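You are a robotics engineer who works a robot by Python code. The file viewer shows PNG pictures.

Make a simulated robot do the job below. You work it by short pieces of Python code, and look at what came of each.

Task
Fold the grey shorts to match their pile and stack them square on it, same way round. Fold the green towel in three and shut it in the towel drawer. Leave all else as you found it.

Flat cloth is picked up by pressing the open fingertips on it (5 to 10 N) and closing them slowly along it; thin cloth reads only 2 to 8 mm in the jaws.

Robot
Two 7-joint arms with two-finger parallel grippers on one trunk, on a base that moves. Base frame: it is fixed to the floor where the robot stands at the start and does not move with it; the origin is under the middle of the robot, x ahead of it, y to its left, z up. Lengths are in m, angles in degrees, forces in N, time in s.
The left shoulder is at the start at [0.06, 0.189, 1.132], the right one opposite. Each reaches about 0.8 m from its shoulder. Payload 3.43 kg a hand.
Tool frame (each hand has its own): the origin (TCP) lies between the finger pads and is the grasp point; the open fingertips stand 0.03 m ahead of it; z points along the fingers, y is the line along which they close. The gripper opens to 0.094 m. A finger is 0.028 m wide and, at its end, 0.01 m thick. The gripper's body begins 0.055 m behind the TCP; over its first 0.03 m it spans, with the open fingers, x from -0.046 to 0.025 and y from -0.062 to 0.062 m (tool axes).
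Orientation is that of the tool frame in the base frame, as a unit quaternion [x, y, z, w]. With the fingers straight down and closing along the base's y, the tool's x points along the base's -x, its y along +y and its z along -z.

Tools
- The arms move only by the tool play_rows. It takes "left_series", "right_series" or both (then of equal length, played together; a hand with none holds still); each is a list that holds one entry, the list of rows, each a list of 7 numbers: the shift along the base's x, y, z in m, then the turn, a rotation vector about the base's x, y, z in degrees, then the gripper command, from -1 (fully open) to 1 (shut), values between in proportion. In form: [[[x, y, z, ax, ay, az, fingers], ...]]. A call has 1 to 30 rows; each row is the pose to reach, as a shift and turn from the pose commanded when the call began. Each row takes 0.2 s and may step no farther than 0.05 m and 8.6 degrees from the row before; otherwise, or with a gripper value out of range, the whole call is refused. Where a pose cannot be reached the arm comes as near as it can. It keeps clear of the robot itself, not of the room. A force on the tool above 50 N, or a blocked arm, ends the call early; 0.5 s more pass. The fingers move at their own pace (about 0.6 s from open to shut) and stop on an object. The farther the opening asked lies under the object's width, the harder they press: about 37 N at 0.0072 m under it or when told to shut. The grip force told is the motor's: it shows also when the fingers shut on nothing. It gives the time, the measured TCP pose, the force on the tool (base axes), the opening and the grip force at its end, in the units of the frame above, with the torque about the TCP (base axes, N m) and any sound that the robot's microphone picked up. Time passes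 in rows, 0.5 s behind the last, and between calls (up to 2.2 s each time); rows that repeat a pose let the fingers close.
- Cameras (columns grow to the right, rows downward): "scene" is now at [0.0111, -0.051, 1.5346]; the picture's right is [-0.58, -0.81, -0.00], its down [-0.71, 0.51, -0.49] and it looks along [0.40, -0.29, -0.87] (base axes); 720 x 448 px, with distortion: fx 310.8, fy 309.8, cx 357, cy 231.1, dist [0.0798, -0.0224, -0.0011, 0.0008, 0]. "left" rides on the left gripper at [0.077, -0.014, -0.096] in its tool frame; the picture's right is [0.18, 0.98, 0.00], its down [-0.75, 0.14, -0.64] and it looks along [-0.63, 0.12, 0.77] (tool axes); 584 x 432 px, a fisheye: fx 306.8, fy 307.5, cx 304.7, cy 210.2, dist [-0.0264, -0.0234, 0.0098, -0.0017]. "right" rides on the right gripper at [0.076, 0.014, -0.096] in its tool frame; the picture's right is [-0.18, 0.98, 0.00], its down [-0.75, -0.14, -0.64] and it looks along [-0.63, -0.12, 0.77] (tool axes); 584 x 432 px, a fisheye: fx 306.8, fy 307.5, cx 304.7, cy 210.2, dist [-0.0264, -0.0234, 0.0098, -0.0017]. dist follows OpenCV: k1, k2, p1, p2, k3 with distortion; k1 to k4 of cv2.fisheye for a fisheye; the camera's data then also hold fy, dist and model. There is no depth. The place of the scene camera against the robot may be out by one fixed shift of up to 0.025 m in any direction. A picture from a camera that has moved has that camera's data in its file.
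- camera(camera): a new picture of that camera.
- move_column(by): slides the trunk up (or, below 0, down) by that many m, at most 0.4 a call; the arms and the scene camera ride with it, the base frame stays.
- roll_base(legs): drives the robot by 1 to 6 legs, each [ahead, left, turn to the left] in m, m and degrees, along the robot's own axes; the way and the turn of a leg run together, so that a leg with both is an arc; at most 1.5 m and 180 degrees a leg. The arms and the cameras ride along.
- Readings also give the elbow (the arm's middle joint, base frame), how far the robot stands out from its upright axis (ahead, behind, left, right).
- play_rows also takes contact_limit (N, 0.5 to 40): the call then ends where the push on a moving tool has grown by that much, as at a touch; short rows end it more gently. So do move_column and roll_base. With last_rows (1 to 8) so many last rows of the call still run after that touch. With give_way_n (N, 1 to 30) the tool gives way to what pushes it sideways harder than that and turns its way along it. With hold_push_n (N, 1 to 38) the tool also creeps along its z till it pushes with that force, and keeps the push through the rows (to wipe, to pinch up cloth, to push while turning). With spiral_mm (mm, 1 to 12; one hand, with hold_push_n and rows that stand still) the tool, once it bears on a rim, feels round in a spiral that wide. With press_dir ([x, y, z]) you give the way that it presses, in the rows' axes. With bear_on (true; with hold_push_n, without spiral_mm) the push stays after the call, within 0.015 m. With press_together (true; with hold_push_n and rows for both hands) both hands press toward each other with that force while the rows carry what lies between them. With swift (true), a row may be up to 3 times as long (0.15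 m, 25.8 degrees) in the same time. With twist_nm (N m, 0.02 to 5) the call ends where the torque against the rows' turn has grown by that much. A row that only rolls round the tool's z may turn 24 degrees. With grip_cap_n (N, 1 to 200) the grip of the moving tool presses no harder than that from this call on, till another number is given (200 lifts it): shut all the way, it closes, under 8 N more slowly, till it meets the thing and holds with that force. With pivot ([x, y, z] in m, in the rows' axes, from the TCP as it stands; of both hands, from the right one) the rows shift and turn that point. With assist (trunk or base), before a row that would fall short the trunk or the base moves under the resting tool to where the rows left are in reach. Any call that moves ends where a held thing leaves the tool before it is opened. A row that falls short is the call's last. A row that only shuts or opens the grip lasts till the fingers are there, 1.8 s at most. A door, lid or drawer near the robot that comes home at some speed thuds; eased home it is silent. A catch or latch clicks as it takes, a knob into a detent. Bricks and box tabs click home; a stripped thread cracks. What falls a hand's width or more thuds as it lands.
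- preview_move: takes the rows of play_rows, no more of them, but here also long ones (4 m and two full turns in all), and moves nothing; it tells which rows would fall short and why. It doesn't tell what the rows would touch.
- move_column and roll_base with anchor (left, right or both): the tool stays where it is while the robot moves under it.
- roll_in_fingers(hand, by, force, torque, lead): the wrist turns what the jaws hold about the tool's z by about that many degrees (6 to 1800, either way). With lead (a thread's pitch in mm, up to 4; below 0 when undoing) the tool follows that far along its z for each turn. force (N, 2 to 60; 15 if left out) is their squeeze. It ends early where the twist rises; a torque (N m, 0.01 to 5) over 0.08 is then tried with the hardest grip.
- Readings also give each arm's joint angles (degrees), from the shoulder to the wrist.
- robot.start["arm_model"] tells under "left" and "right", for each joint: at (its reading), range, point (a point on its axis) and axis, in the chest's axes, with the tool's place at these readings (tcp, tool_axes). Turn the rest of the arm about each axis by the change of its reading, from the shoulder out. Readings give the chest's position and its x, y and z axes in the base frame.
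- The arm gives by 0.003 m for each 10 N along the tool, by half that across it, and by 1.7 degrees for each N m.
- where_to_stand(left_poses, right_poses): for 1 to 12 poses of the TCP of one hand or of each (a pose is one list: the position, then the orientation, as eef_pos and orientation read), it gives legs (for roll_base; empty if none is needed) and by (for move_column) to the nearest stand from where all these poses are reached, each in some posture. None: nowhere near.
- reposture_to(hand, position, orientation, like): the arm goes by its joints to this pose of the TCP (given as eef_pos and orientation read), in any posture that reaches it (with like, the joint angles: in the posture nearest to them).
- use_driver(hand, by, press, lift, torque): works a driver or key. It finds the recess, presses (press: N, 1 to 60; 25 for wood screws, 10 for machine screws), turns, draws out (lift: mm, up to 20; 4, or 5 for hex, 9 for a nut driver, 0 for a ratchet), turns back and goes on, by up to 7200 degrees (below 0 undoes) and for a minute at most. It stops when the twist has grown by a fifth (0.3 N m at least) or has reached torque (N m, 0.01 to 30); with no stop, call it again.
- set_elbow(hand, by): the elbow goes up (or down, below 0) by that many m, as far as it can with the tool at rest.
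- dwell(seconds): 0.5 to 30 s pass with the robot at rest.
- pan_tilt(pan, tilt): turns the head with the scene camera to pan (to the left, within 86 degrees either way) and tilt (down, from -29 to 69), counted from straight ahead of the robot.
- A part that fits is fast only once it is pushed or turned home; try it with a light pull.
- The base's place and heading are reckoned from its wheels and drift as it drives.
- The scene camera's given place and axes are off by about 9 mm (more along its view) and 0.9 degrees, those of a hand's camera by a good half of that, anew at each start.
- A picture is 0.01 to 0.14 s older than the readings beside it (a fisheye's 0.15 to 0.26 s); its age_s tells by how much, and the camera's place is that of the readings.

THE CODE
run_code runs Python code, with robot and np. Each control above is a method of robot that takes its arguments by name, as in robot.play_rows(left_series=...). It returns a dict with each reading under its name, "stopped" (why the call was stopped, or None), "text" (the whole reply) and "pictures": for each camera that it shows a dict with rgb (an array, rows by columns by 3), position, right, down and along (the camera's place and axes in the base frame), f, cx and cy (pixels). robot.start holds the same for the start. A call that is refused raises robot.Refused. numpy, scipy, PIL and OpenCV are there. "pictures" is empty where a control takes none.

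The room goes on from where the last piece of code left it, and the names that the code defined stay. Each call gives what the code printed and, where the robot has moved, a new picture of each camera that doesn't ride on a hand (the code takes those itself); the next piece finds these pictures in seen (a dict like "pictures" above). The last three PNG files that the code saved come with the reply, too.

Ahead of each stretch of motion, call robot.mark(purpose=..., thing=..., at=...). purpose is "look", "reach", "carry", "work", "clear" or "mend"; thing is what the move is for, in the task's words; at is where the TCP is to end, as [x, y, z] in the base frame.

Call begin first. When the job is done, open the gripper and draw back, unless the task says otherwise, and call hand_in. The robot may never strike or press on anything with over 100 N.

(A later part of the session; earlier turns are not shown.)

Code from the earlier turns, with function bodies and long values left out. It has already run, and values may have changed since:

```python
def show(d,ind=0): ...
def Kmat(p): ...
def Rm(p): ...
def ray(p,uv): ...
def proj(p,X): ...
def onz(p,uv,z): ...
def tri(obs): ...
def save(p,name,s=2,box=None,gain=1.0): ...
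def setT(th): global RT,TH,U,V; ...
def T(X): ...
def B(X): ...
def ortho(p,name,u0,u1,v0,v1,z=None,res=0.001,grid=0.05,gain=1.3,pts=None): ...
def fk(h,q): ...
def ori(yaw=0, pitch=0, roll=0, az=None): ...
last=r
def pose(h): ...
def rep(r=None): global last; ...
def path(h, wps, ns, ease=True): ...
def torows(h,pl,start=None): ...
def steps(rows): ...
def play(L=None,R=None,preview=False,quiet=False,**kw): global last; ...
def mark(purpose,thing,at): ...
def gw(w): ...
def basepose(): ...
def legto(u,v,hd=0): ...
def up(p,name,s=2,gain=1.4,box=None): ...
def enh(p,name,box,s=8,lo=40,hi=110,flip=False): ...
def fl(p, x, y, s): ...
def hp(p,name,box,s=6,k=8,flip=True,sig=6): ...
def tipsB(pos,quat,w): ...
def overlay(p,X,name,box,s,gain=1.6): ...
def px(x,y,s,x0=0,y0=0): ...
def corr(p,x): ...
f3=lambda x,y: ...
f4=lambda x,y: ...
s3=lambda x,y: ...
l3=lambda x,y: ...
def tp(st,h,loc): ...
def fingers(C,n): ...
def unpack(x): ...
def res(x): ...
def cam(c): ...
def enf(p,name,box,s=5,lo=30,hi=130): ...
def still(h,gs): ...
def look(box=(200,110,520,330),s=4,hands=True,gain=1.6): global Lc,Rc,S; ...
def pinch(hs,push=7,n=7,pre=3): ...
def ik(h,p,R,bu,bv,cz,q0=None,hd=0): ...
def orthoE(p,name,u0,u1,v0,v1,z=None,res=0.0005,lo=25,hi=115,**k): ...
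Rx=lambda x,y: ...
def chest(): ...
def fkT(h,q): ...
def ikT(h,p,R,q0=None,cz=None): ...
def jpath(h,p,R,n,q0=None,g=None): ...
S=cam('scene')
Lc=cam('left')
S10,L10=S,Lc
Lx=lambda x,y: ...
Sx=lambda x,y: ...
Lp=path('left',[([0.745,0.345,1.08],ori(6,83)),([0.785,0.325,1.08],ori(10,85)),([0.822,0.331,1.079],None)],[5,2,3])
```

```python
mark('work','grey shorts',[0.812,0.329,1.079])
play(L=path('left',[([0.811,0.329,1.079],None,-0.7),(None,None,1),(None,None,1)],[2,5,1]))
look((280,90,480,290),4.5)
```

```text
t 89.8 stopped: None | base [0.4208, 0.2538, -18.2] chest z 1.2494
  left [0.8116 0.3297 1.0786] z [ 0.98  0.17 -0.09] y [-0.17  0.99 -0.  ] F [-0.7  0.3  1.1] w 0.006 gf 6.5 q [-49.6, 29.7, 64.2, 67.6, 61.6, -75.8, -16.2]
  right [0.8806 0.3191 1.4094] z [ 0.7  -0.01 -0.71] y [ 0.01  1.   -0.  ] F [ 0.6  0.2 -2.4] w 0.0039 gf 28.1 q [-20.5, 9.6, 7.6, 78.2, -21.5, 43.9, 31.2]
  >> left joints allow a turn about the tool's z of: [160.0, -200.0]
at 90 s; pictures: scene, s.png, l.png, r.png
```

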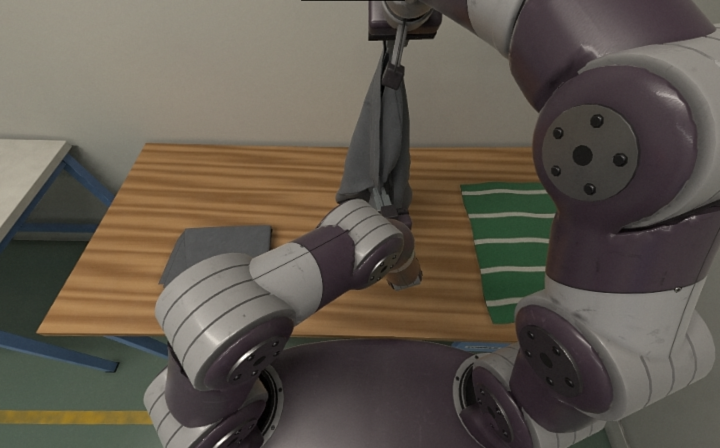

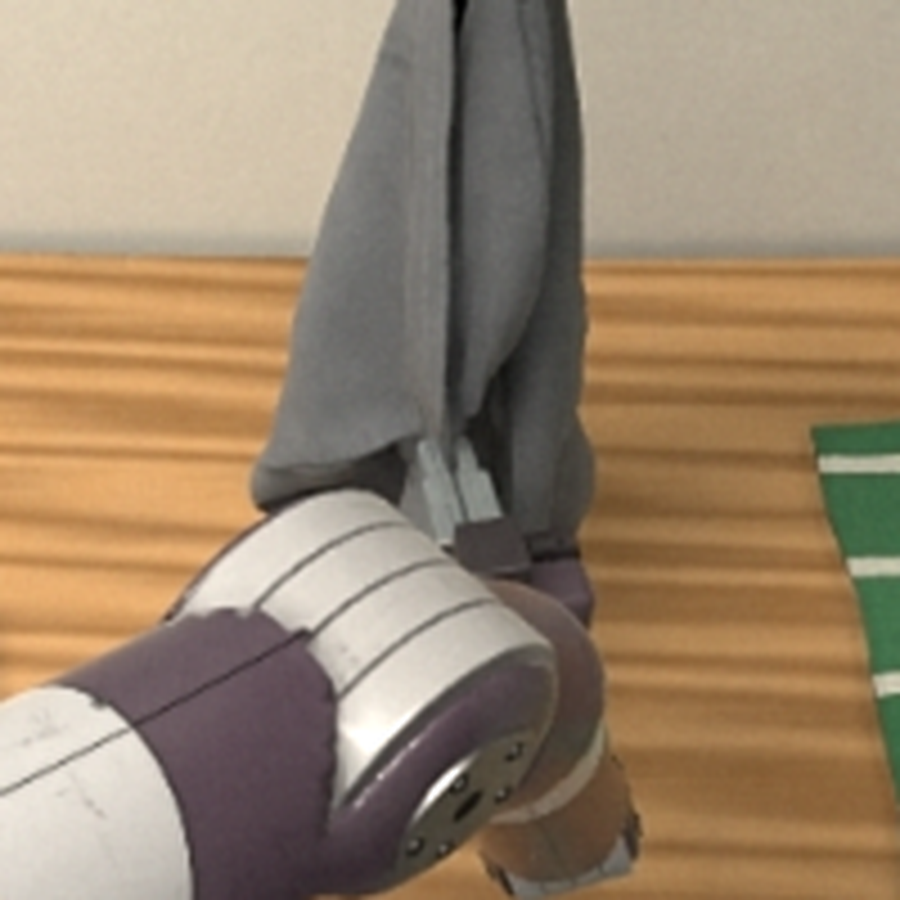

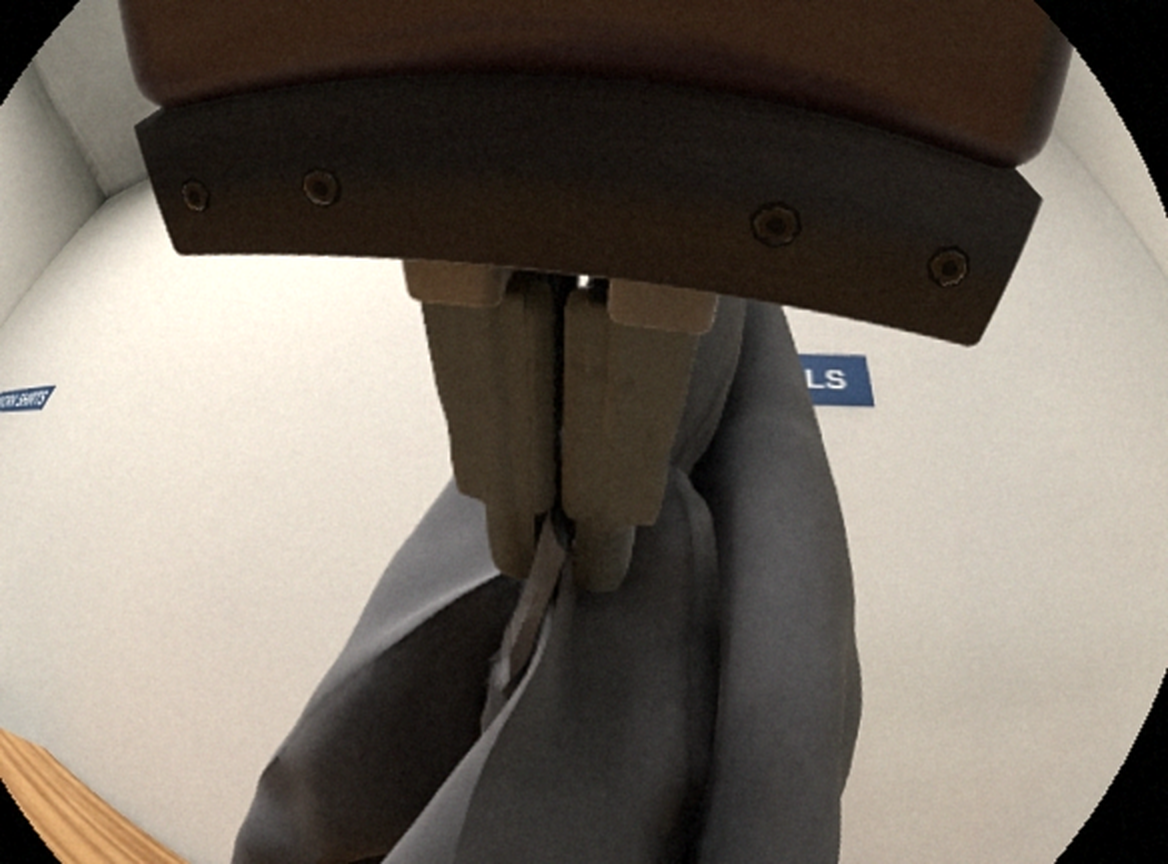

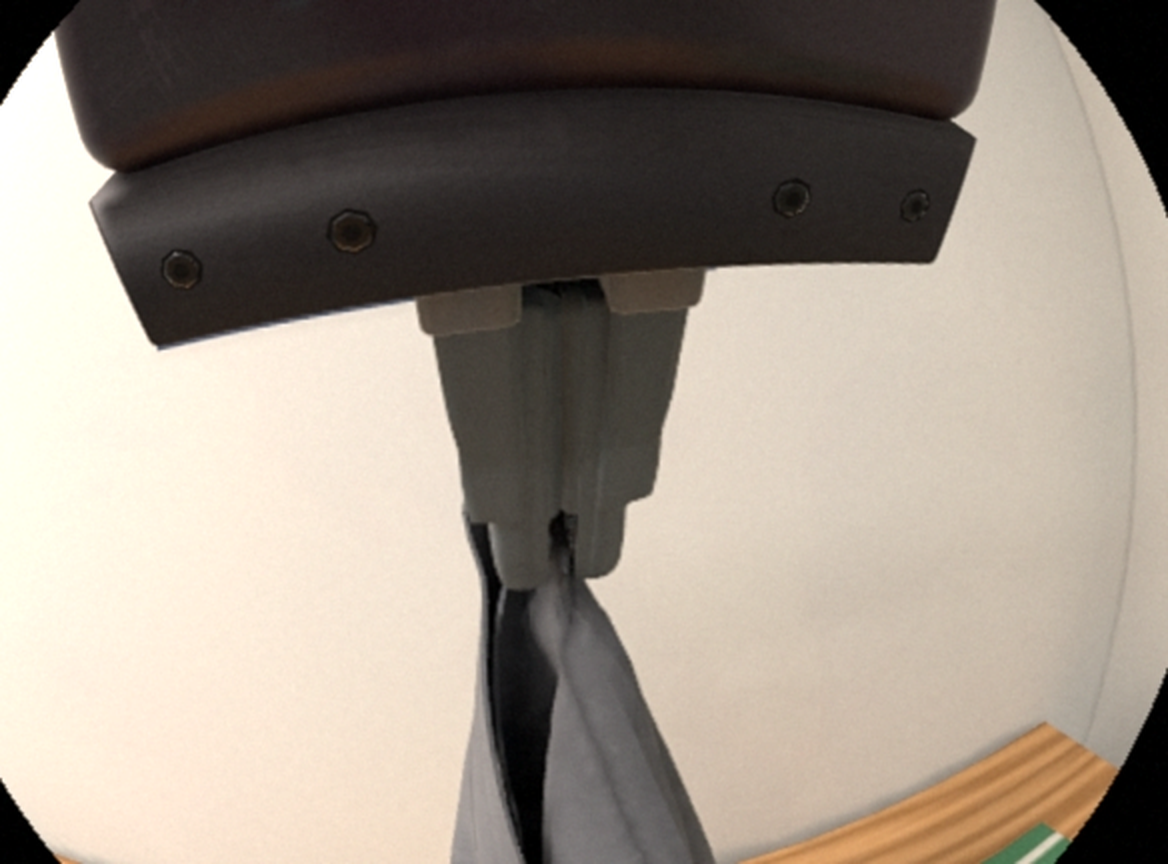

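```python
Lc=cam('left');S=cam('scene')
enf(Lc,'a.png',(200,210,380,400),6,10,100)
enh(S,'b.png',(345,140,425,220),11,25,125)
print(robot.camera(camera='left').keys())
```

```text
dict_keys(['stopped', 'text', 'taken', 'pictures'])
at 90 s; pictures: a.png, b.png
```

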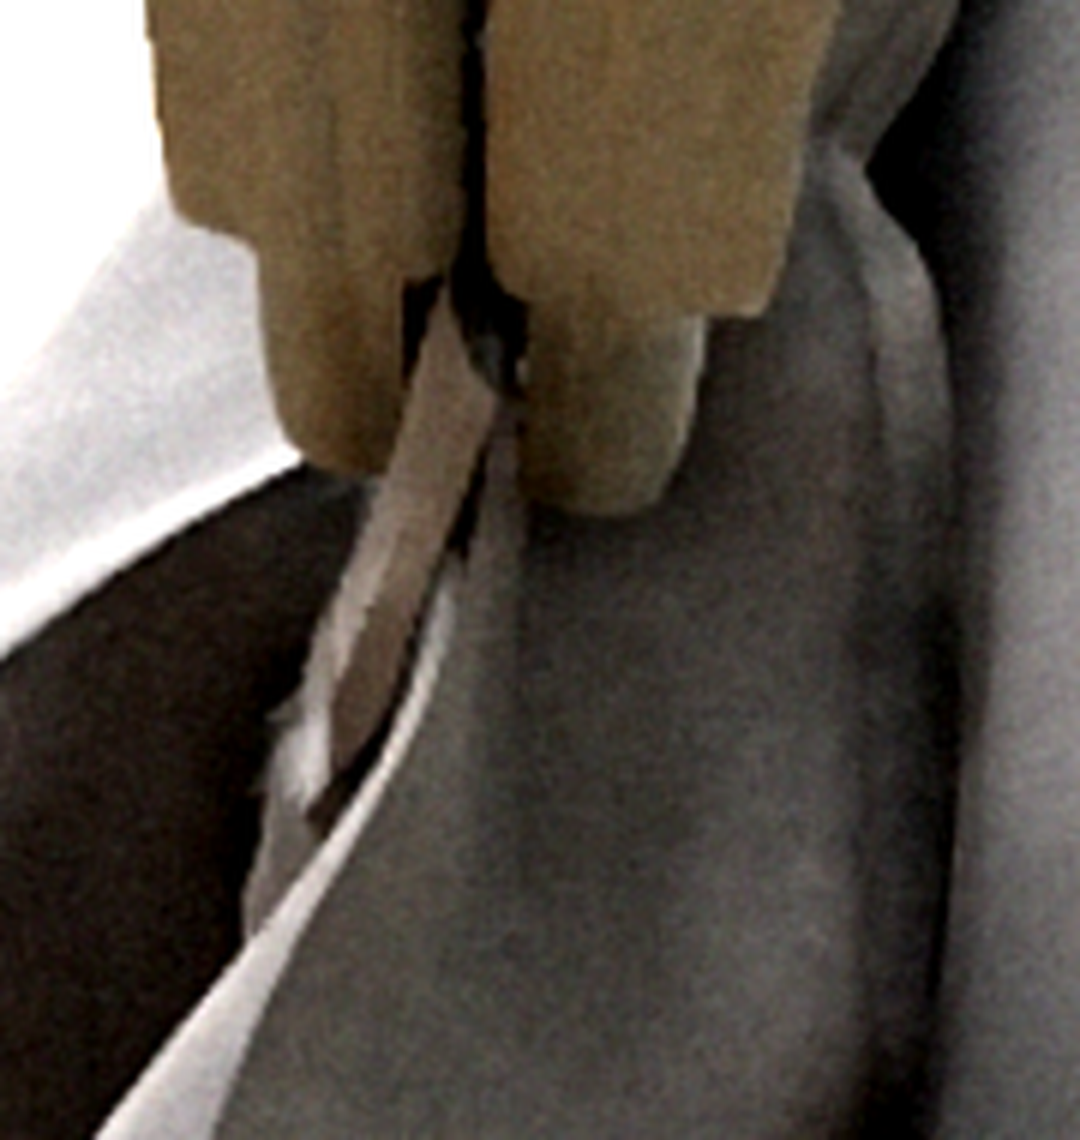

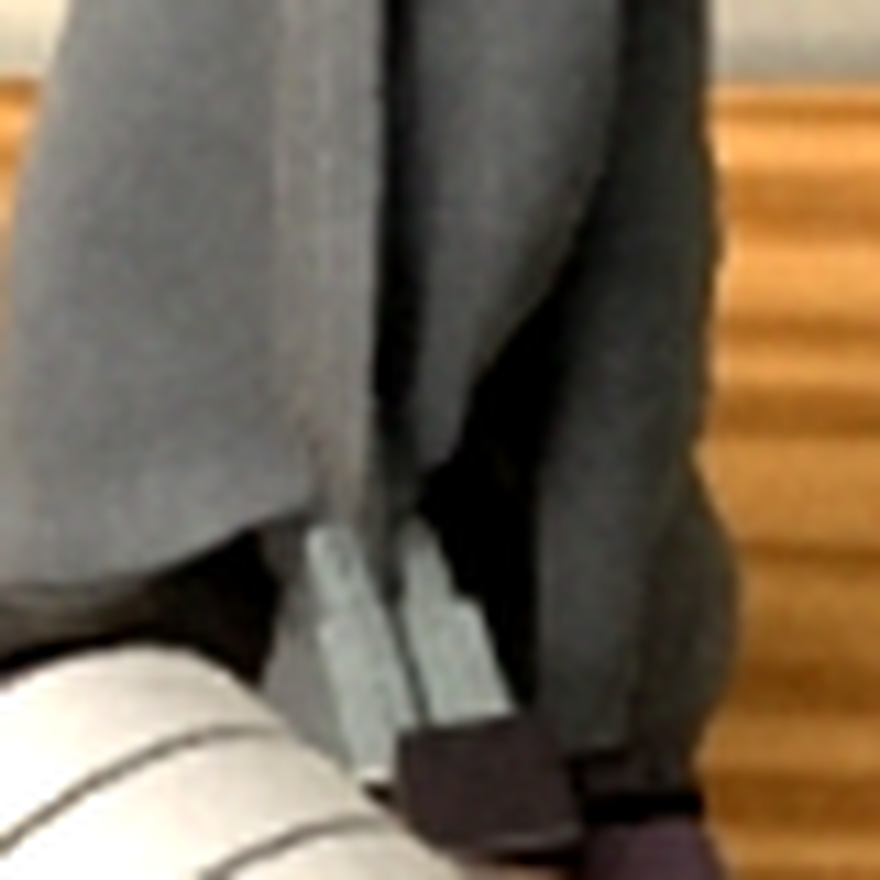

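```python
mark('mend','grey shorts',[0.775,0.325,1.082])
play(L=path('left',[([0.806,0.329,1.079],None,gw(0.055)),([0.775,0.325,1.082],None)],[2,3]))
```

```text
t 91.4 stopped: None | base [0.4208, 0.2538, -18.2] chest z 1.2494
  left [0.775  0.3248 1.0824] z [ 0.98  0.16 -0.09] y [-0.17  0.99  0.  ] F [-0.3  0.3  0.8] w 0.0549 gf 0.0 q [-54.8, 26.0, 66.1, 71.7, 66.3, -78.2, -14.7]
  right [0.8808 0.3191 1.4093] z [ 0.7  -0.01 -0.71] y [ 0.01  1.   -0.  ] F [ 0.5 -0.2 -2.3] w 0.0039 gf 28.5 q [-20.4, 9.7, 7.6, 78.2, -21.5, 43.9, 31.1]
  >> left joints allow a turn about the tool's z of: [160.0, -190.0]
at 91 s; pictures: scene
```

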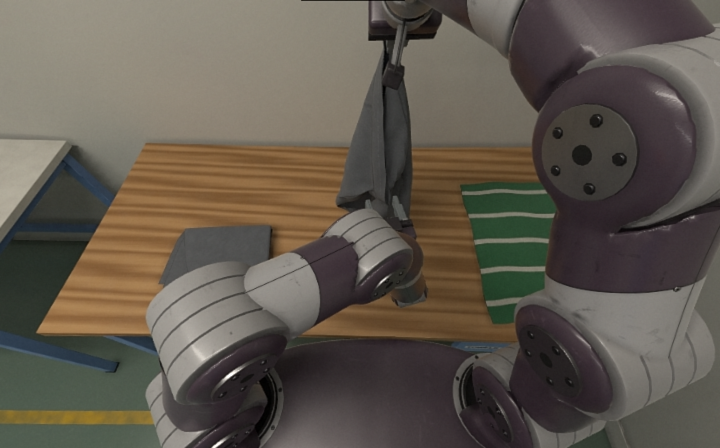

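```python
Lc=cam('left');S=cam('scene');S11,L11=S,Lc
enf(Lc,'a.png',(160,130,460,420),4,10,120)
enh(S,'b.png',(345,140,425,230),11,25,125)
```

```text
at 92 s; pictures: a.png, b.png
```

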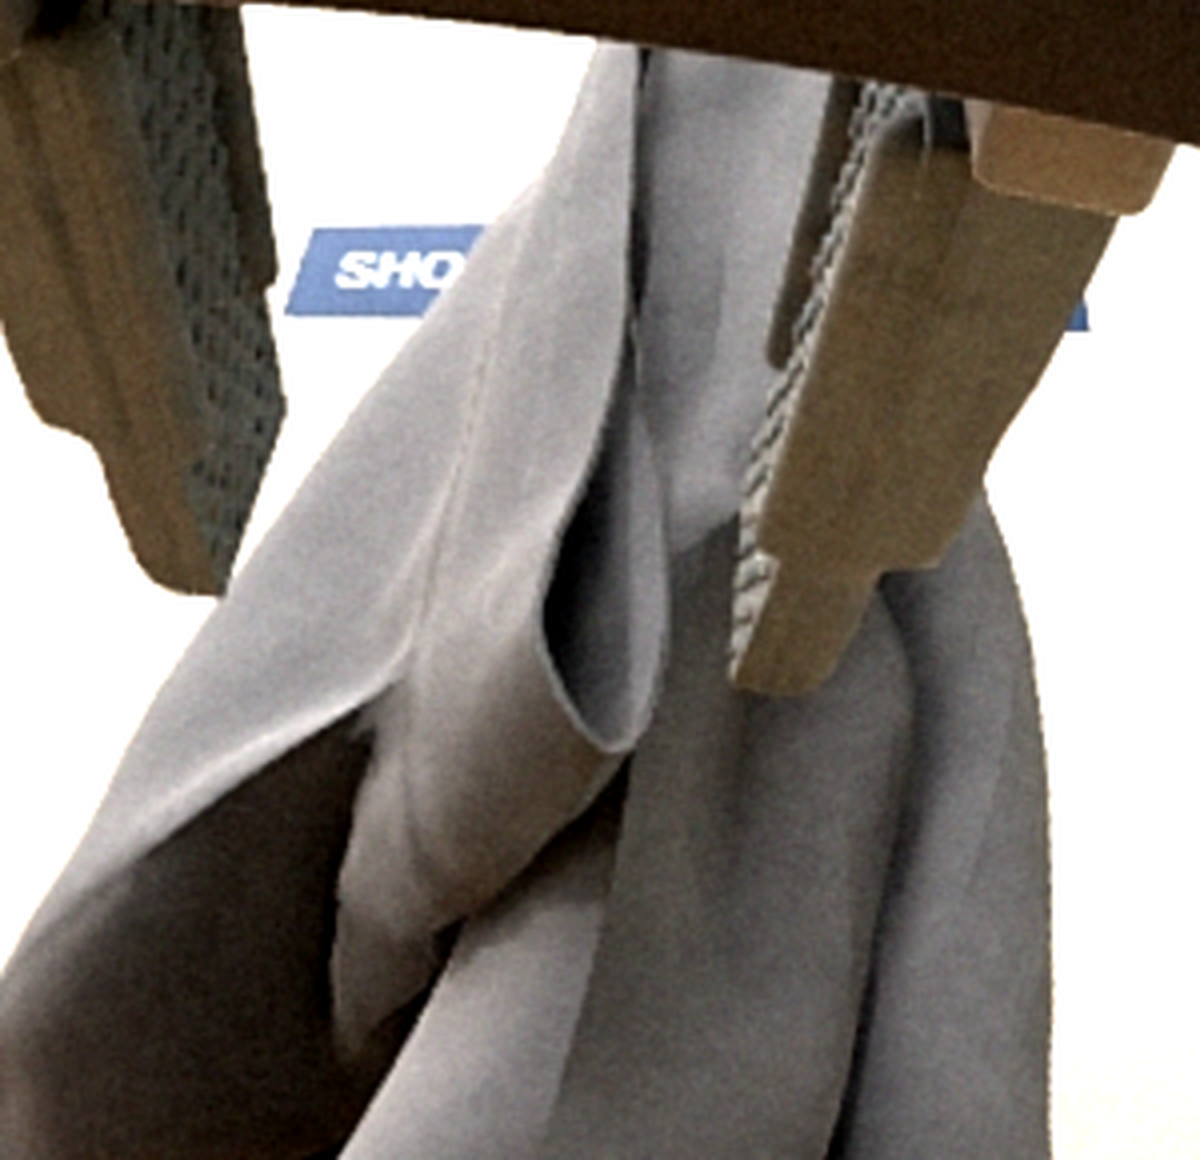

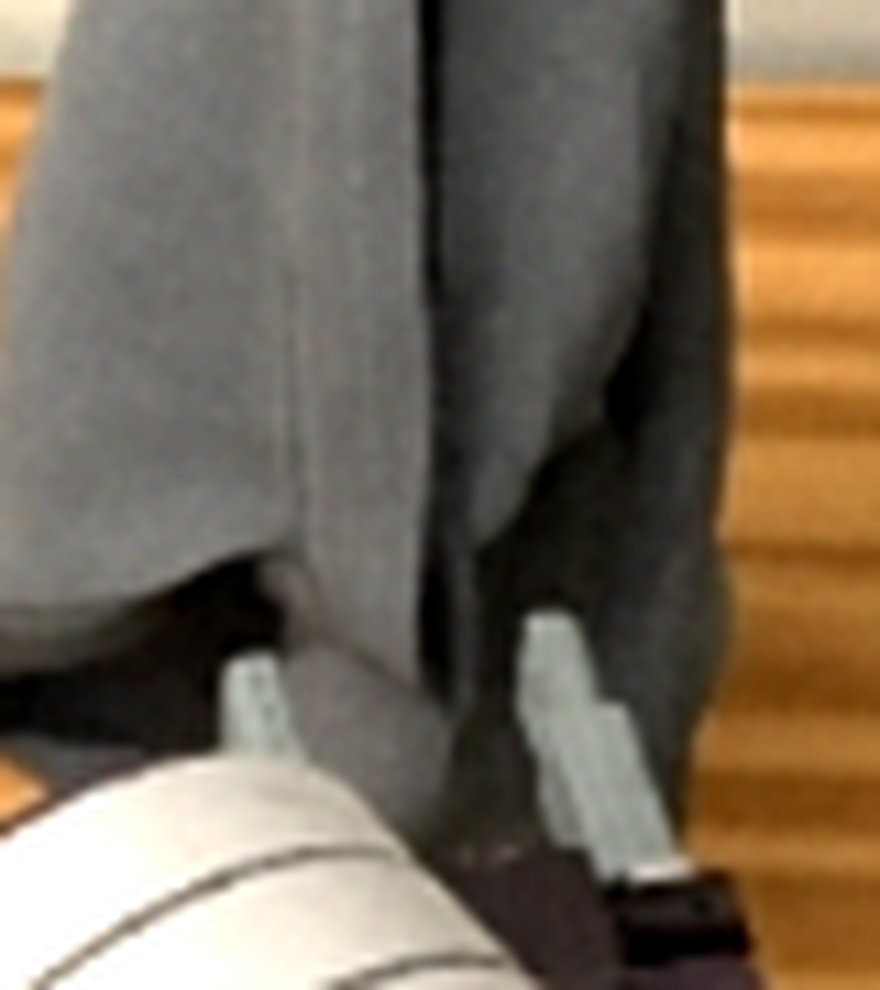

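```python
Lx=lambda x,y:fl(L11,160*4+x,130*4+y,4);Sx=lambda x,y:px(x,y,11,345,140)
for nm,o in [('loop bottom',[(L11,Lx(620,750)),(S11,Sx(450,722))]),('loop left',[(L11,Lx(542,620)),(S11,Sx(418,660))]),('leg fold',[(L11,Lx(675,553)),(S11,Sx(480,548))]),('band line',[(L11,Lx(415,650)),(S11,Sx(300,545))])]:
    X,e=tri(o);print(nm,T(X),e)
print(T(tipsB(last['left_eef_pos'],last['left_orientation'],last['left_width']))[::2])
```

```text
loop bottom [0.8101 0.3138 1.0589] [0.0014, 0.0014]
loop left [0.8142 0.3238 1.0759] [0.0006, 0.0006]
leg fold [0.8305 0.3104 1.0946] [0.0006, 0.0006]
band line [0.8434 0.3484 1.0816] [0.0001, 0.0001]
[[0.7987 0.3566 1.0658]
 [0.8012 0.357  1.0937]
 [0.8078 0.3024 1.0657]
 [0.8102 0.3028 1.0936]]
at 92 s; pictures: none, as the robot has not moved
```

```python
mark('mend','grey shorts',[0.797,0.322,1.074])
play(L=path('left',[([0.797,0.320,1.074],ori(6,85),gw(0.042)),([0.797,0.324,1.074],None,1),(None,None,1)],[3,3,1]))
Lc=cam('left');S=cam('scene')
enf(Lc,'a.png',(160,130,460,420),4,10,120)
enh(S,'b.png',(345,140,425,230),11,25,125)
```

```text
t 93.9 stopped: None | base [0.4208, 0.2538, -18.2] chest z 1.2494
  left [0.797  0.3242 1.0737] z [ 0.99  0.11 -0.08] y [-0.11  0.99 -0.  ] F [-0.5  0.3  0.7] w 0.0048 gf 4.1 q [-50.9, 28.4, 66.1, 69.7, 58.9, -76.7, -13.4]
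  right [0.8806 0.3192 1.4094] z [ 0.7  -0.01 -0.71] y [ 0.01  1.   -0.  ] F [ 0.6  0.1 -2.6] w 0.0039 gf 29.2 q [-20.5, 9.6, 7.6, 78.2, -21.5, 43.9, 31.2]
  >> left joints allow a turn about the tool's z of: [160.0, -190.0]
at 94 s; pictures: scene, a.png, b.png
```

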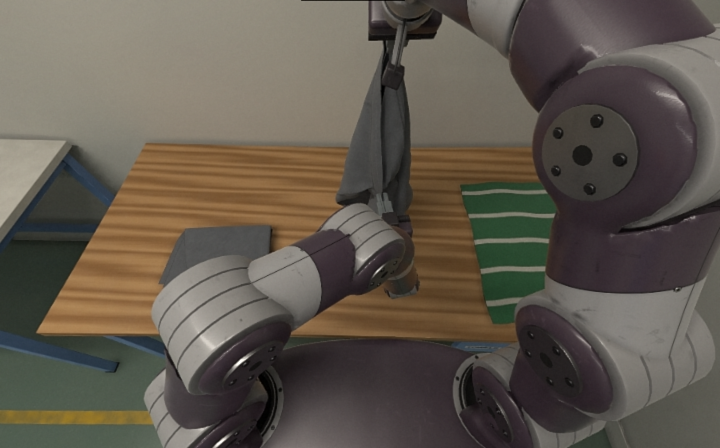

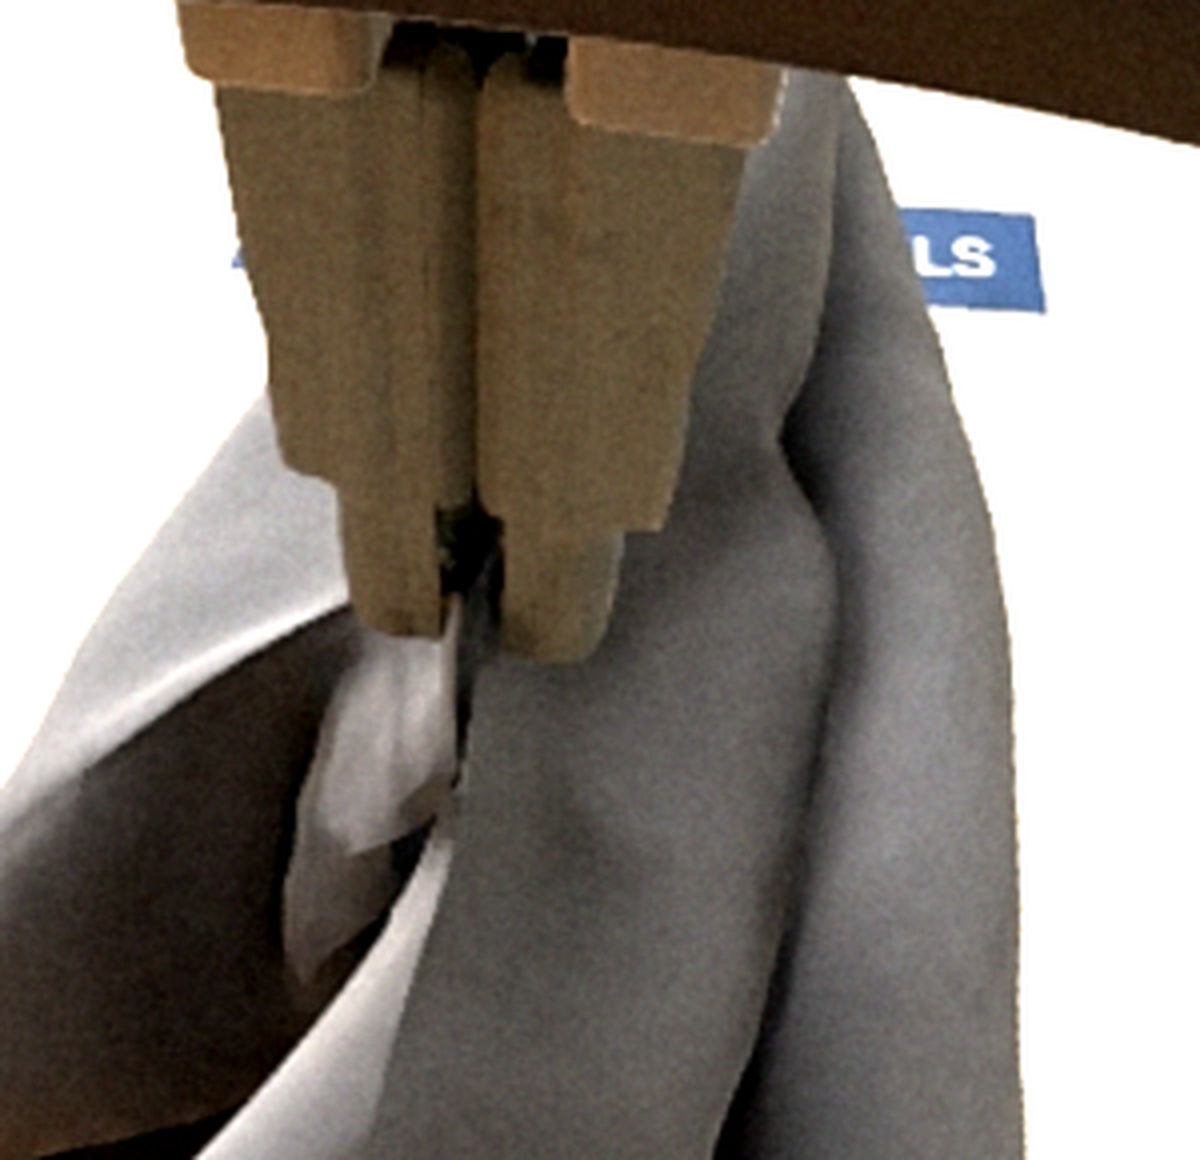

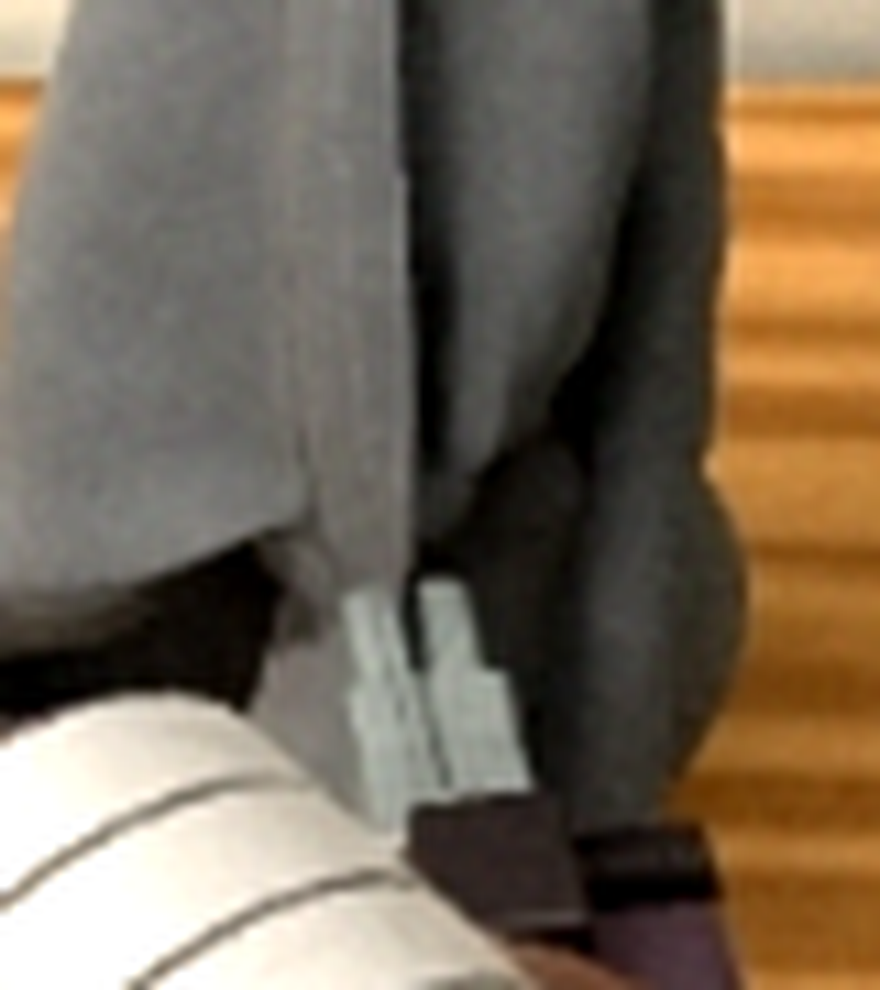

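```python
mark('work','grey shorts',[0.79,0.40,1.11])
play(L=path('left',[([0.79,0.335,1.08],None),([0.79,0.40,1.11],ori(-8,85))],[2,3]))
look((260,60,480,290),4)
```

```text
t 95.6 stopped: None | base [0.4208, 0.2538, -18.2] chest z 1.2494
  left [0.7902 0.3998 1.11  ] z [ 0.99 -0.13 -0.08] y [0.13 0.99 0.  ] F [-0.9  0.3  0.5] w 0.0036 gf 37.7 q [-33.4, 7.4, 75.5, 90.3, 25.7, -79.0, -3.0]
  right [0.8807 0.3192 1.4095] z [ 0.7  -0.01 -0.71] y [ 0.01  1.   -0.  ] F [ 0.5 -0.  -1.7] w 0.0039 gf 28.0 q [-20.5, 9.6, 7.6, 78.2, -21.5, 43.9, 31.2]
  >> left joints allow a turn about the tool's z of: [170.0, -180.0]
at 96 s; pictures: scene, s.png, l.png, r.png
```

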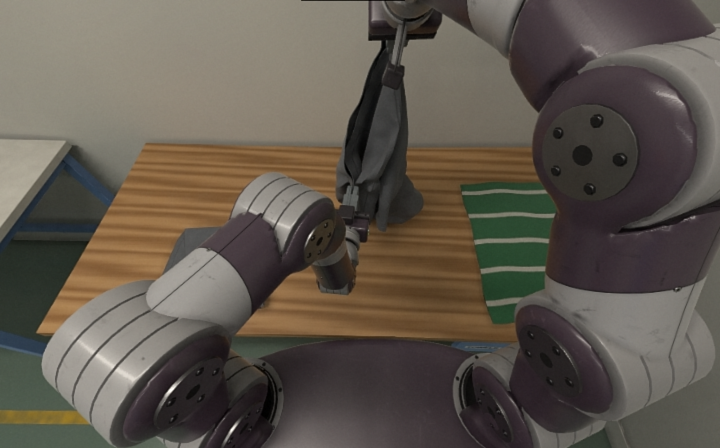

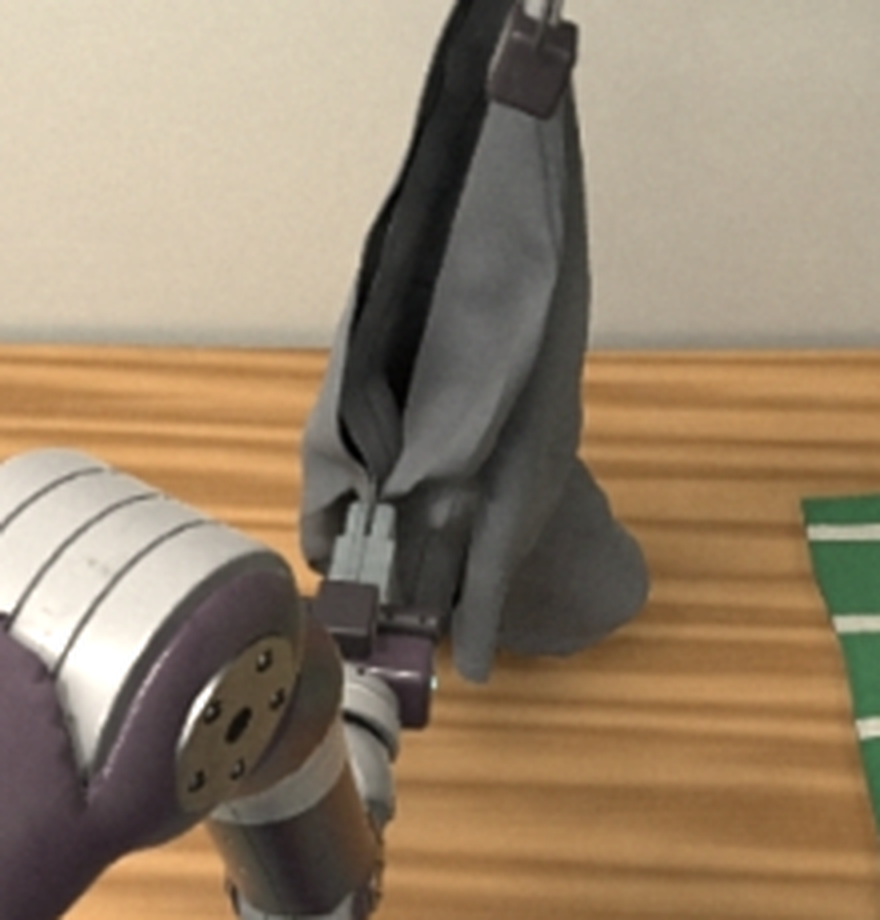

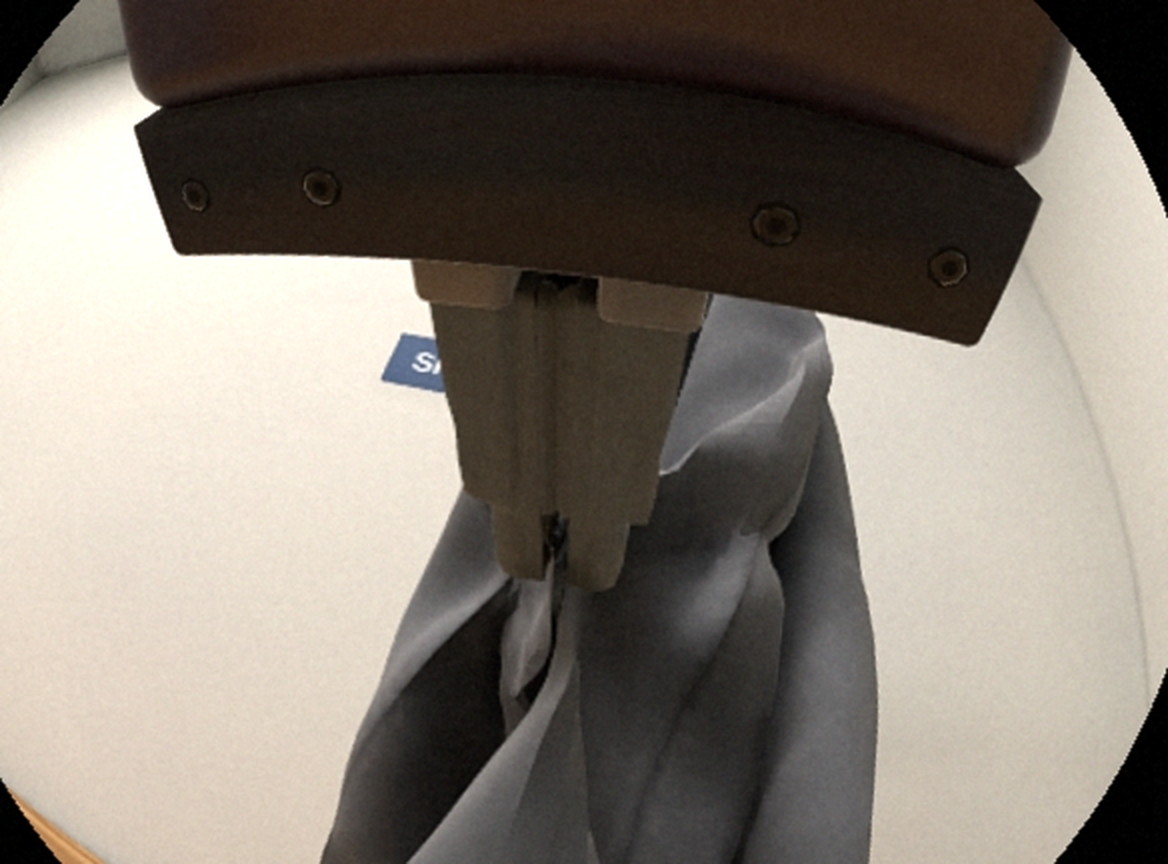

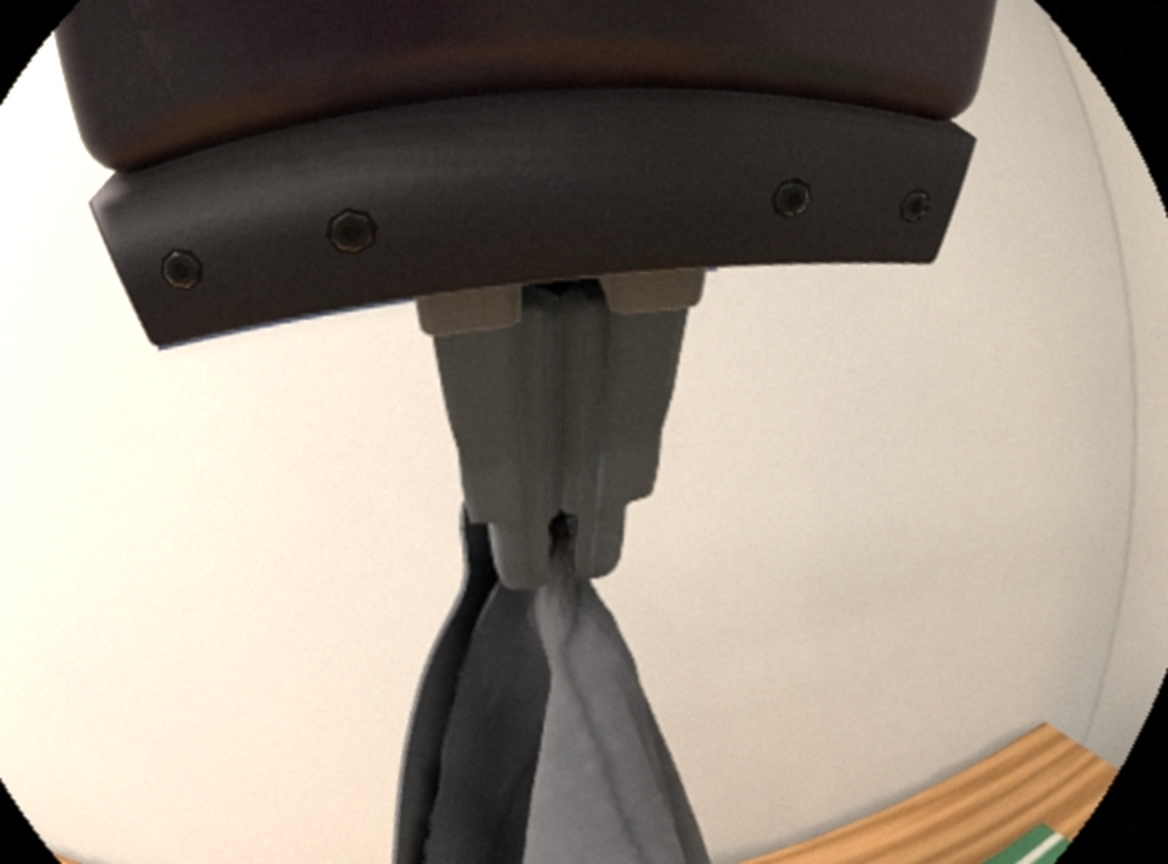

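```python
mark('mend','grey shorts',[0.803,0.40,1.088])
play(L=path('left',[([0.795,0.40,1.088],ori(0,85),1),([0.803,0.40,1.088],None,gw(0.024)),([0.806,0.40,1.088],None)],[2,2,2]))
look((260,60,480,290),4)
```

```text
t 97.3 stopped: None | base [0.4208, 0.2538, -18.2] chest z 1.2494
  left [0.8053 0.4003 1.0884] z [ 1.    0.   -0.09] y [-0.  1. -0.] F [-0.7 -0.   0.9] w 0.0236 gf 0.0 q [-36.7, 15.6, 73.7, 82.2, 37.1, -78.2, -5.1]
  right [0.8803 0.3197 1.4095] z [ 0.7  -0.01 -0.71] y [ 0.01  1.   -0.  ] F [ 0.5  0.1 -2.1] w 0.0039 gf 28.4 q [-20.5, 9.6, 7.6, 78.2, -21.5, 43.9, 31.2]
  >> left joints allow a turn about the tool's z of: [170.0, -180.0]
at 97 s; pictures: scene, s.png, l.png, r.png
```

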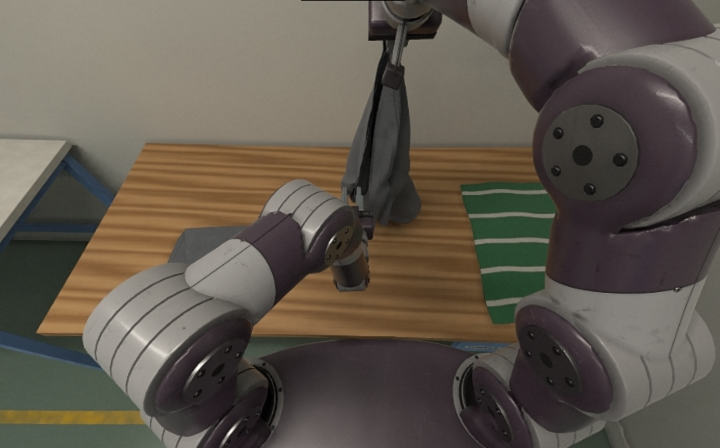

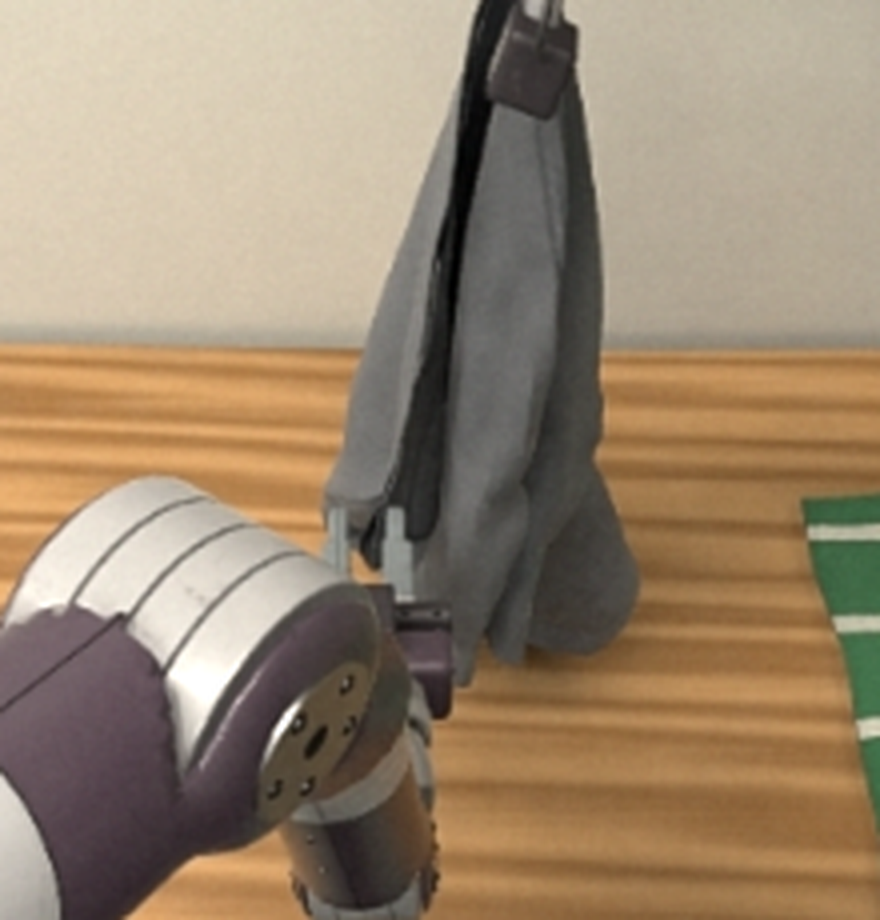

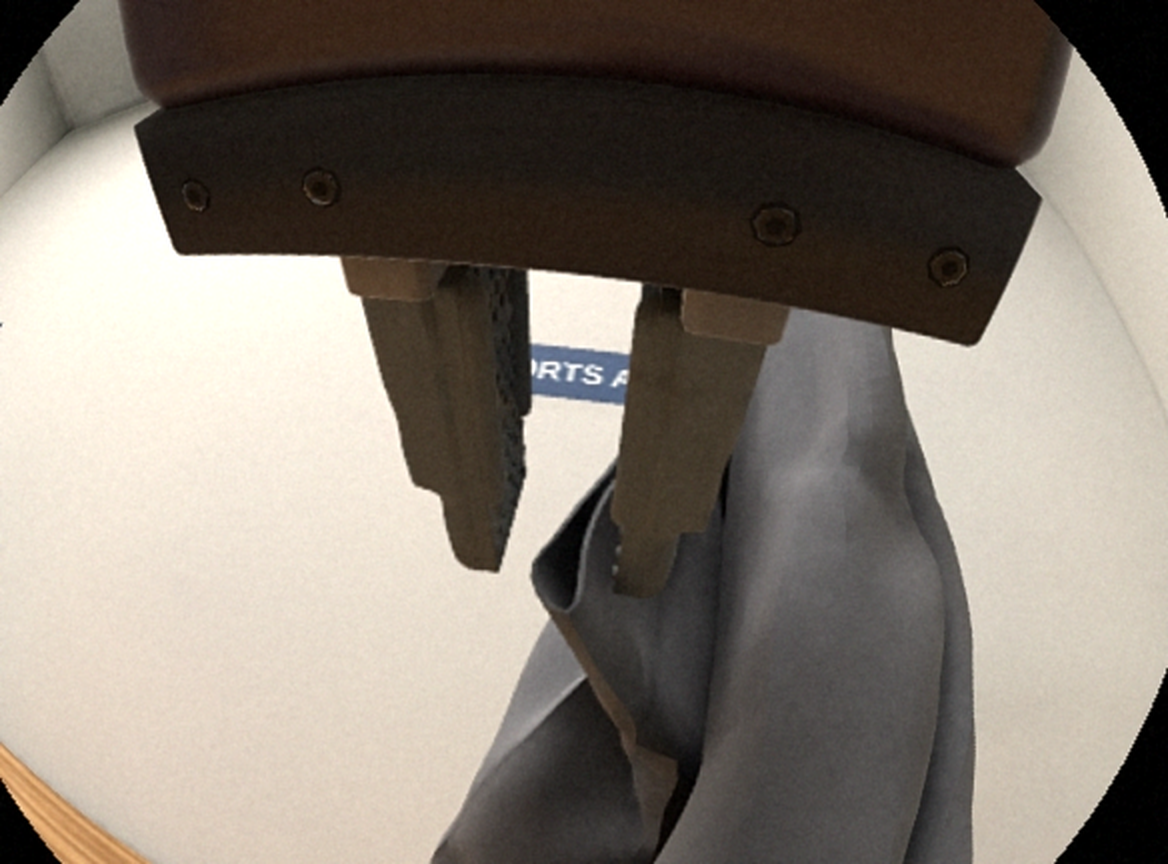

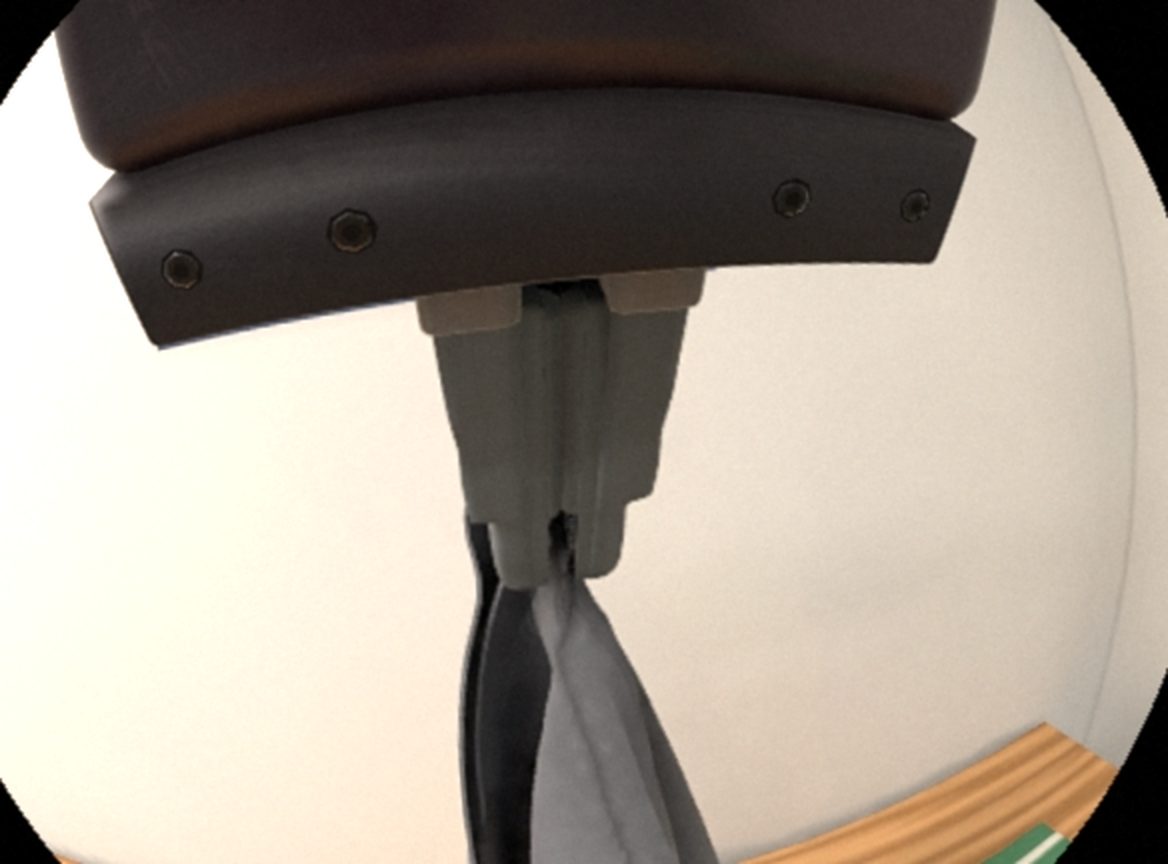

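```python
Lc=cam('left');S=cam('scene');S12,L12=S,Lc
enf(Lc,'a.png',(200,180,480,430),4,10,120)
enh(S,'b.png',(325,140,415,230),11,25,125)
print(T(tipsB(last['left_eef_pos'],last['left_orientation'],last['left_width']))[::2])
```

```text
[[0.8339 0.4121 1.0718]
 [0.8364 0.4121 1.0997]
 [0.8339 0.3885 1.0718]
 [0.8364 0.3885 1.0997]]
at 100 s; pictures: a.png, b.png
```

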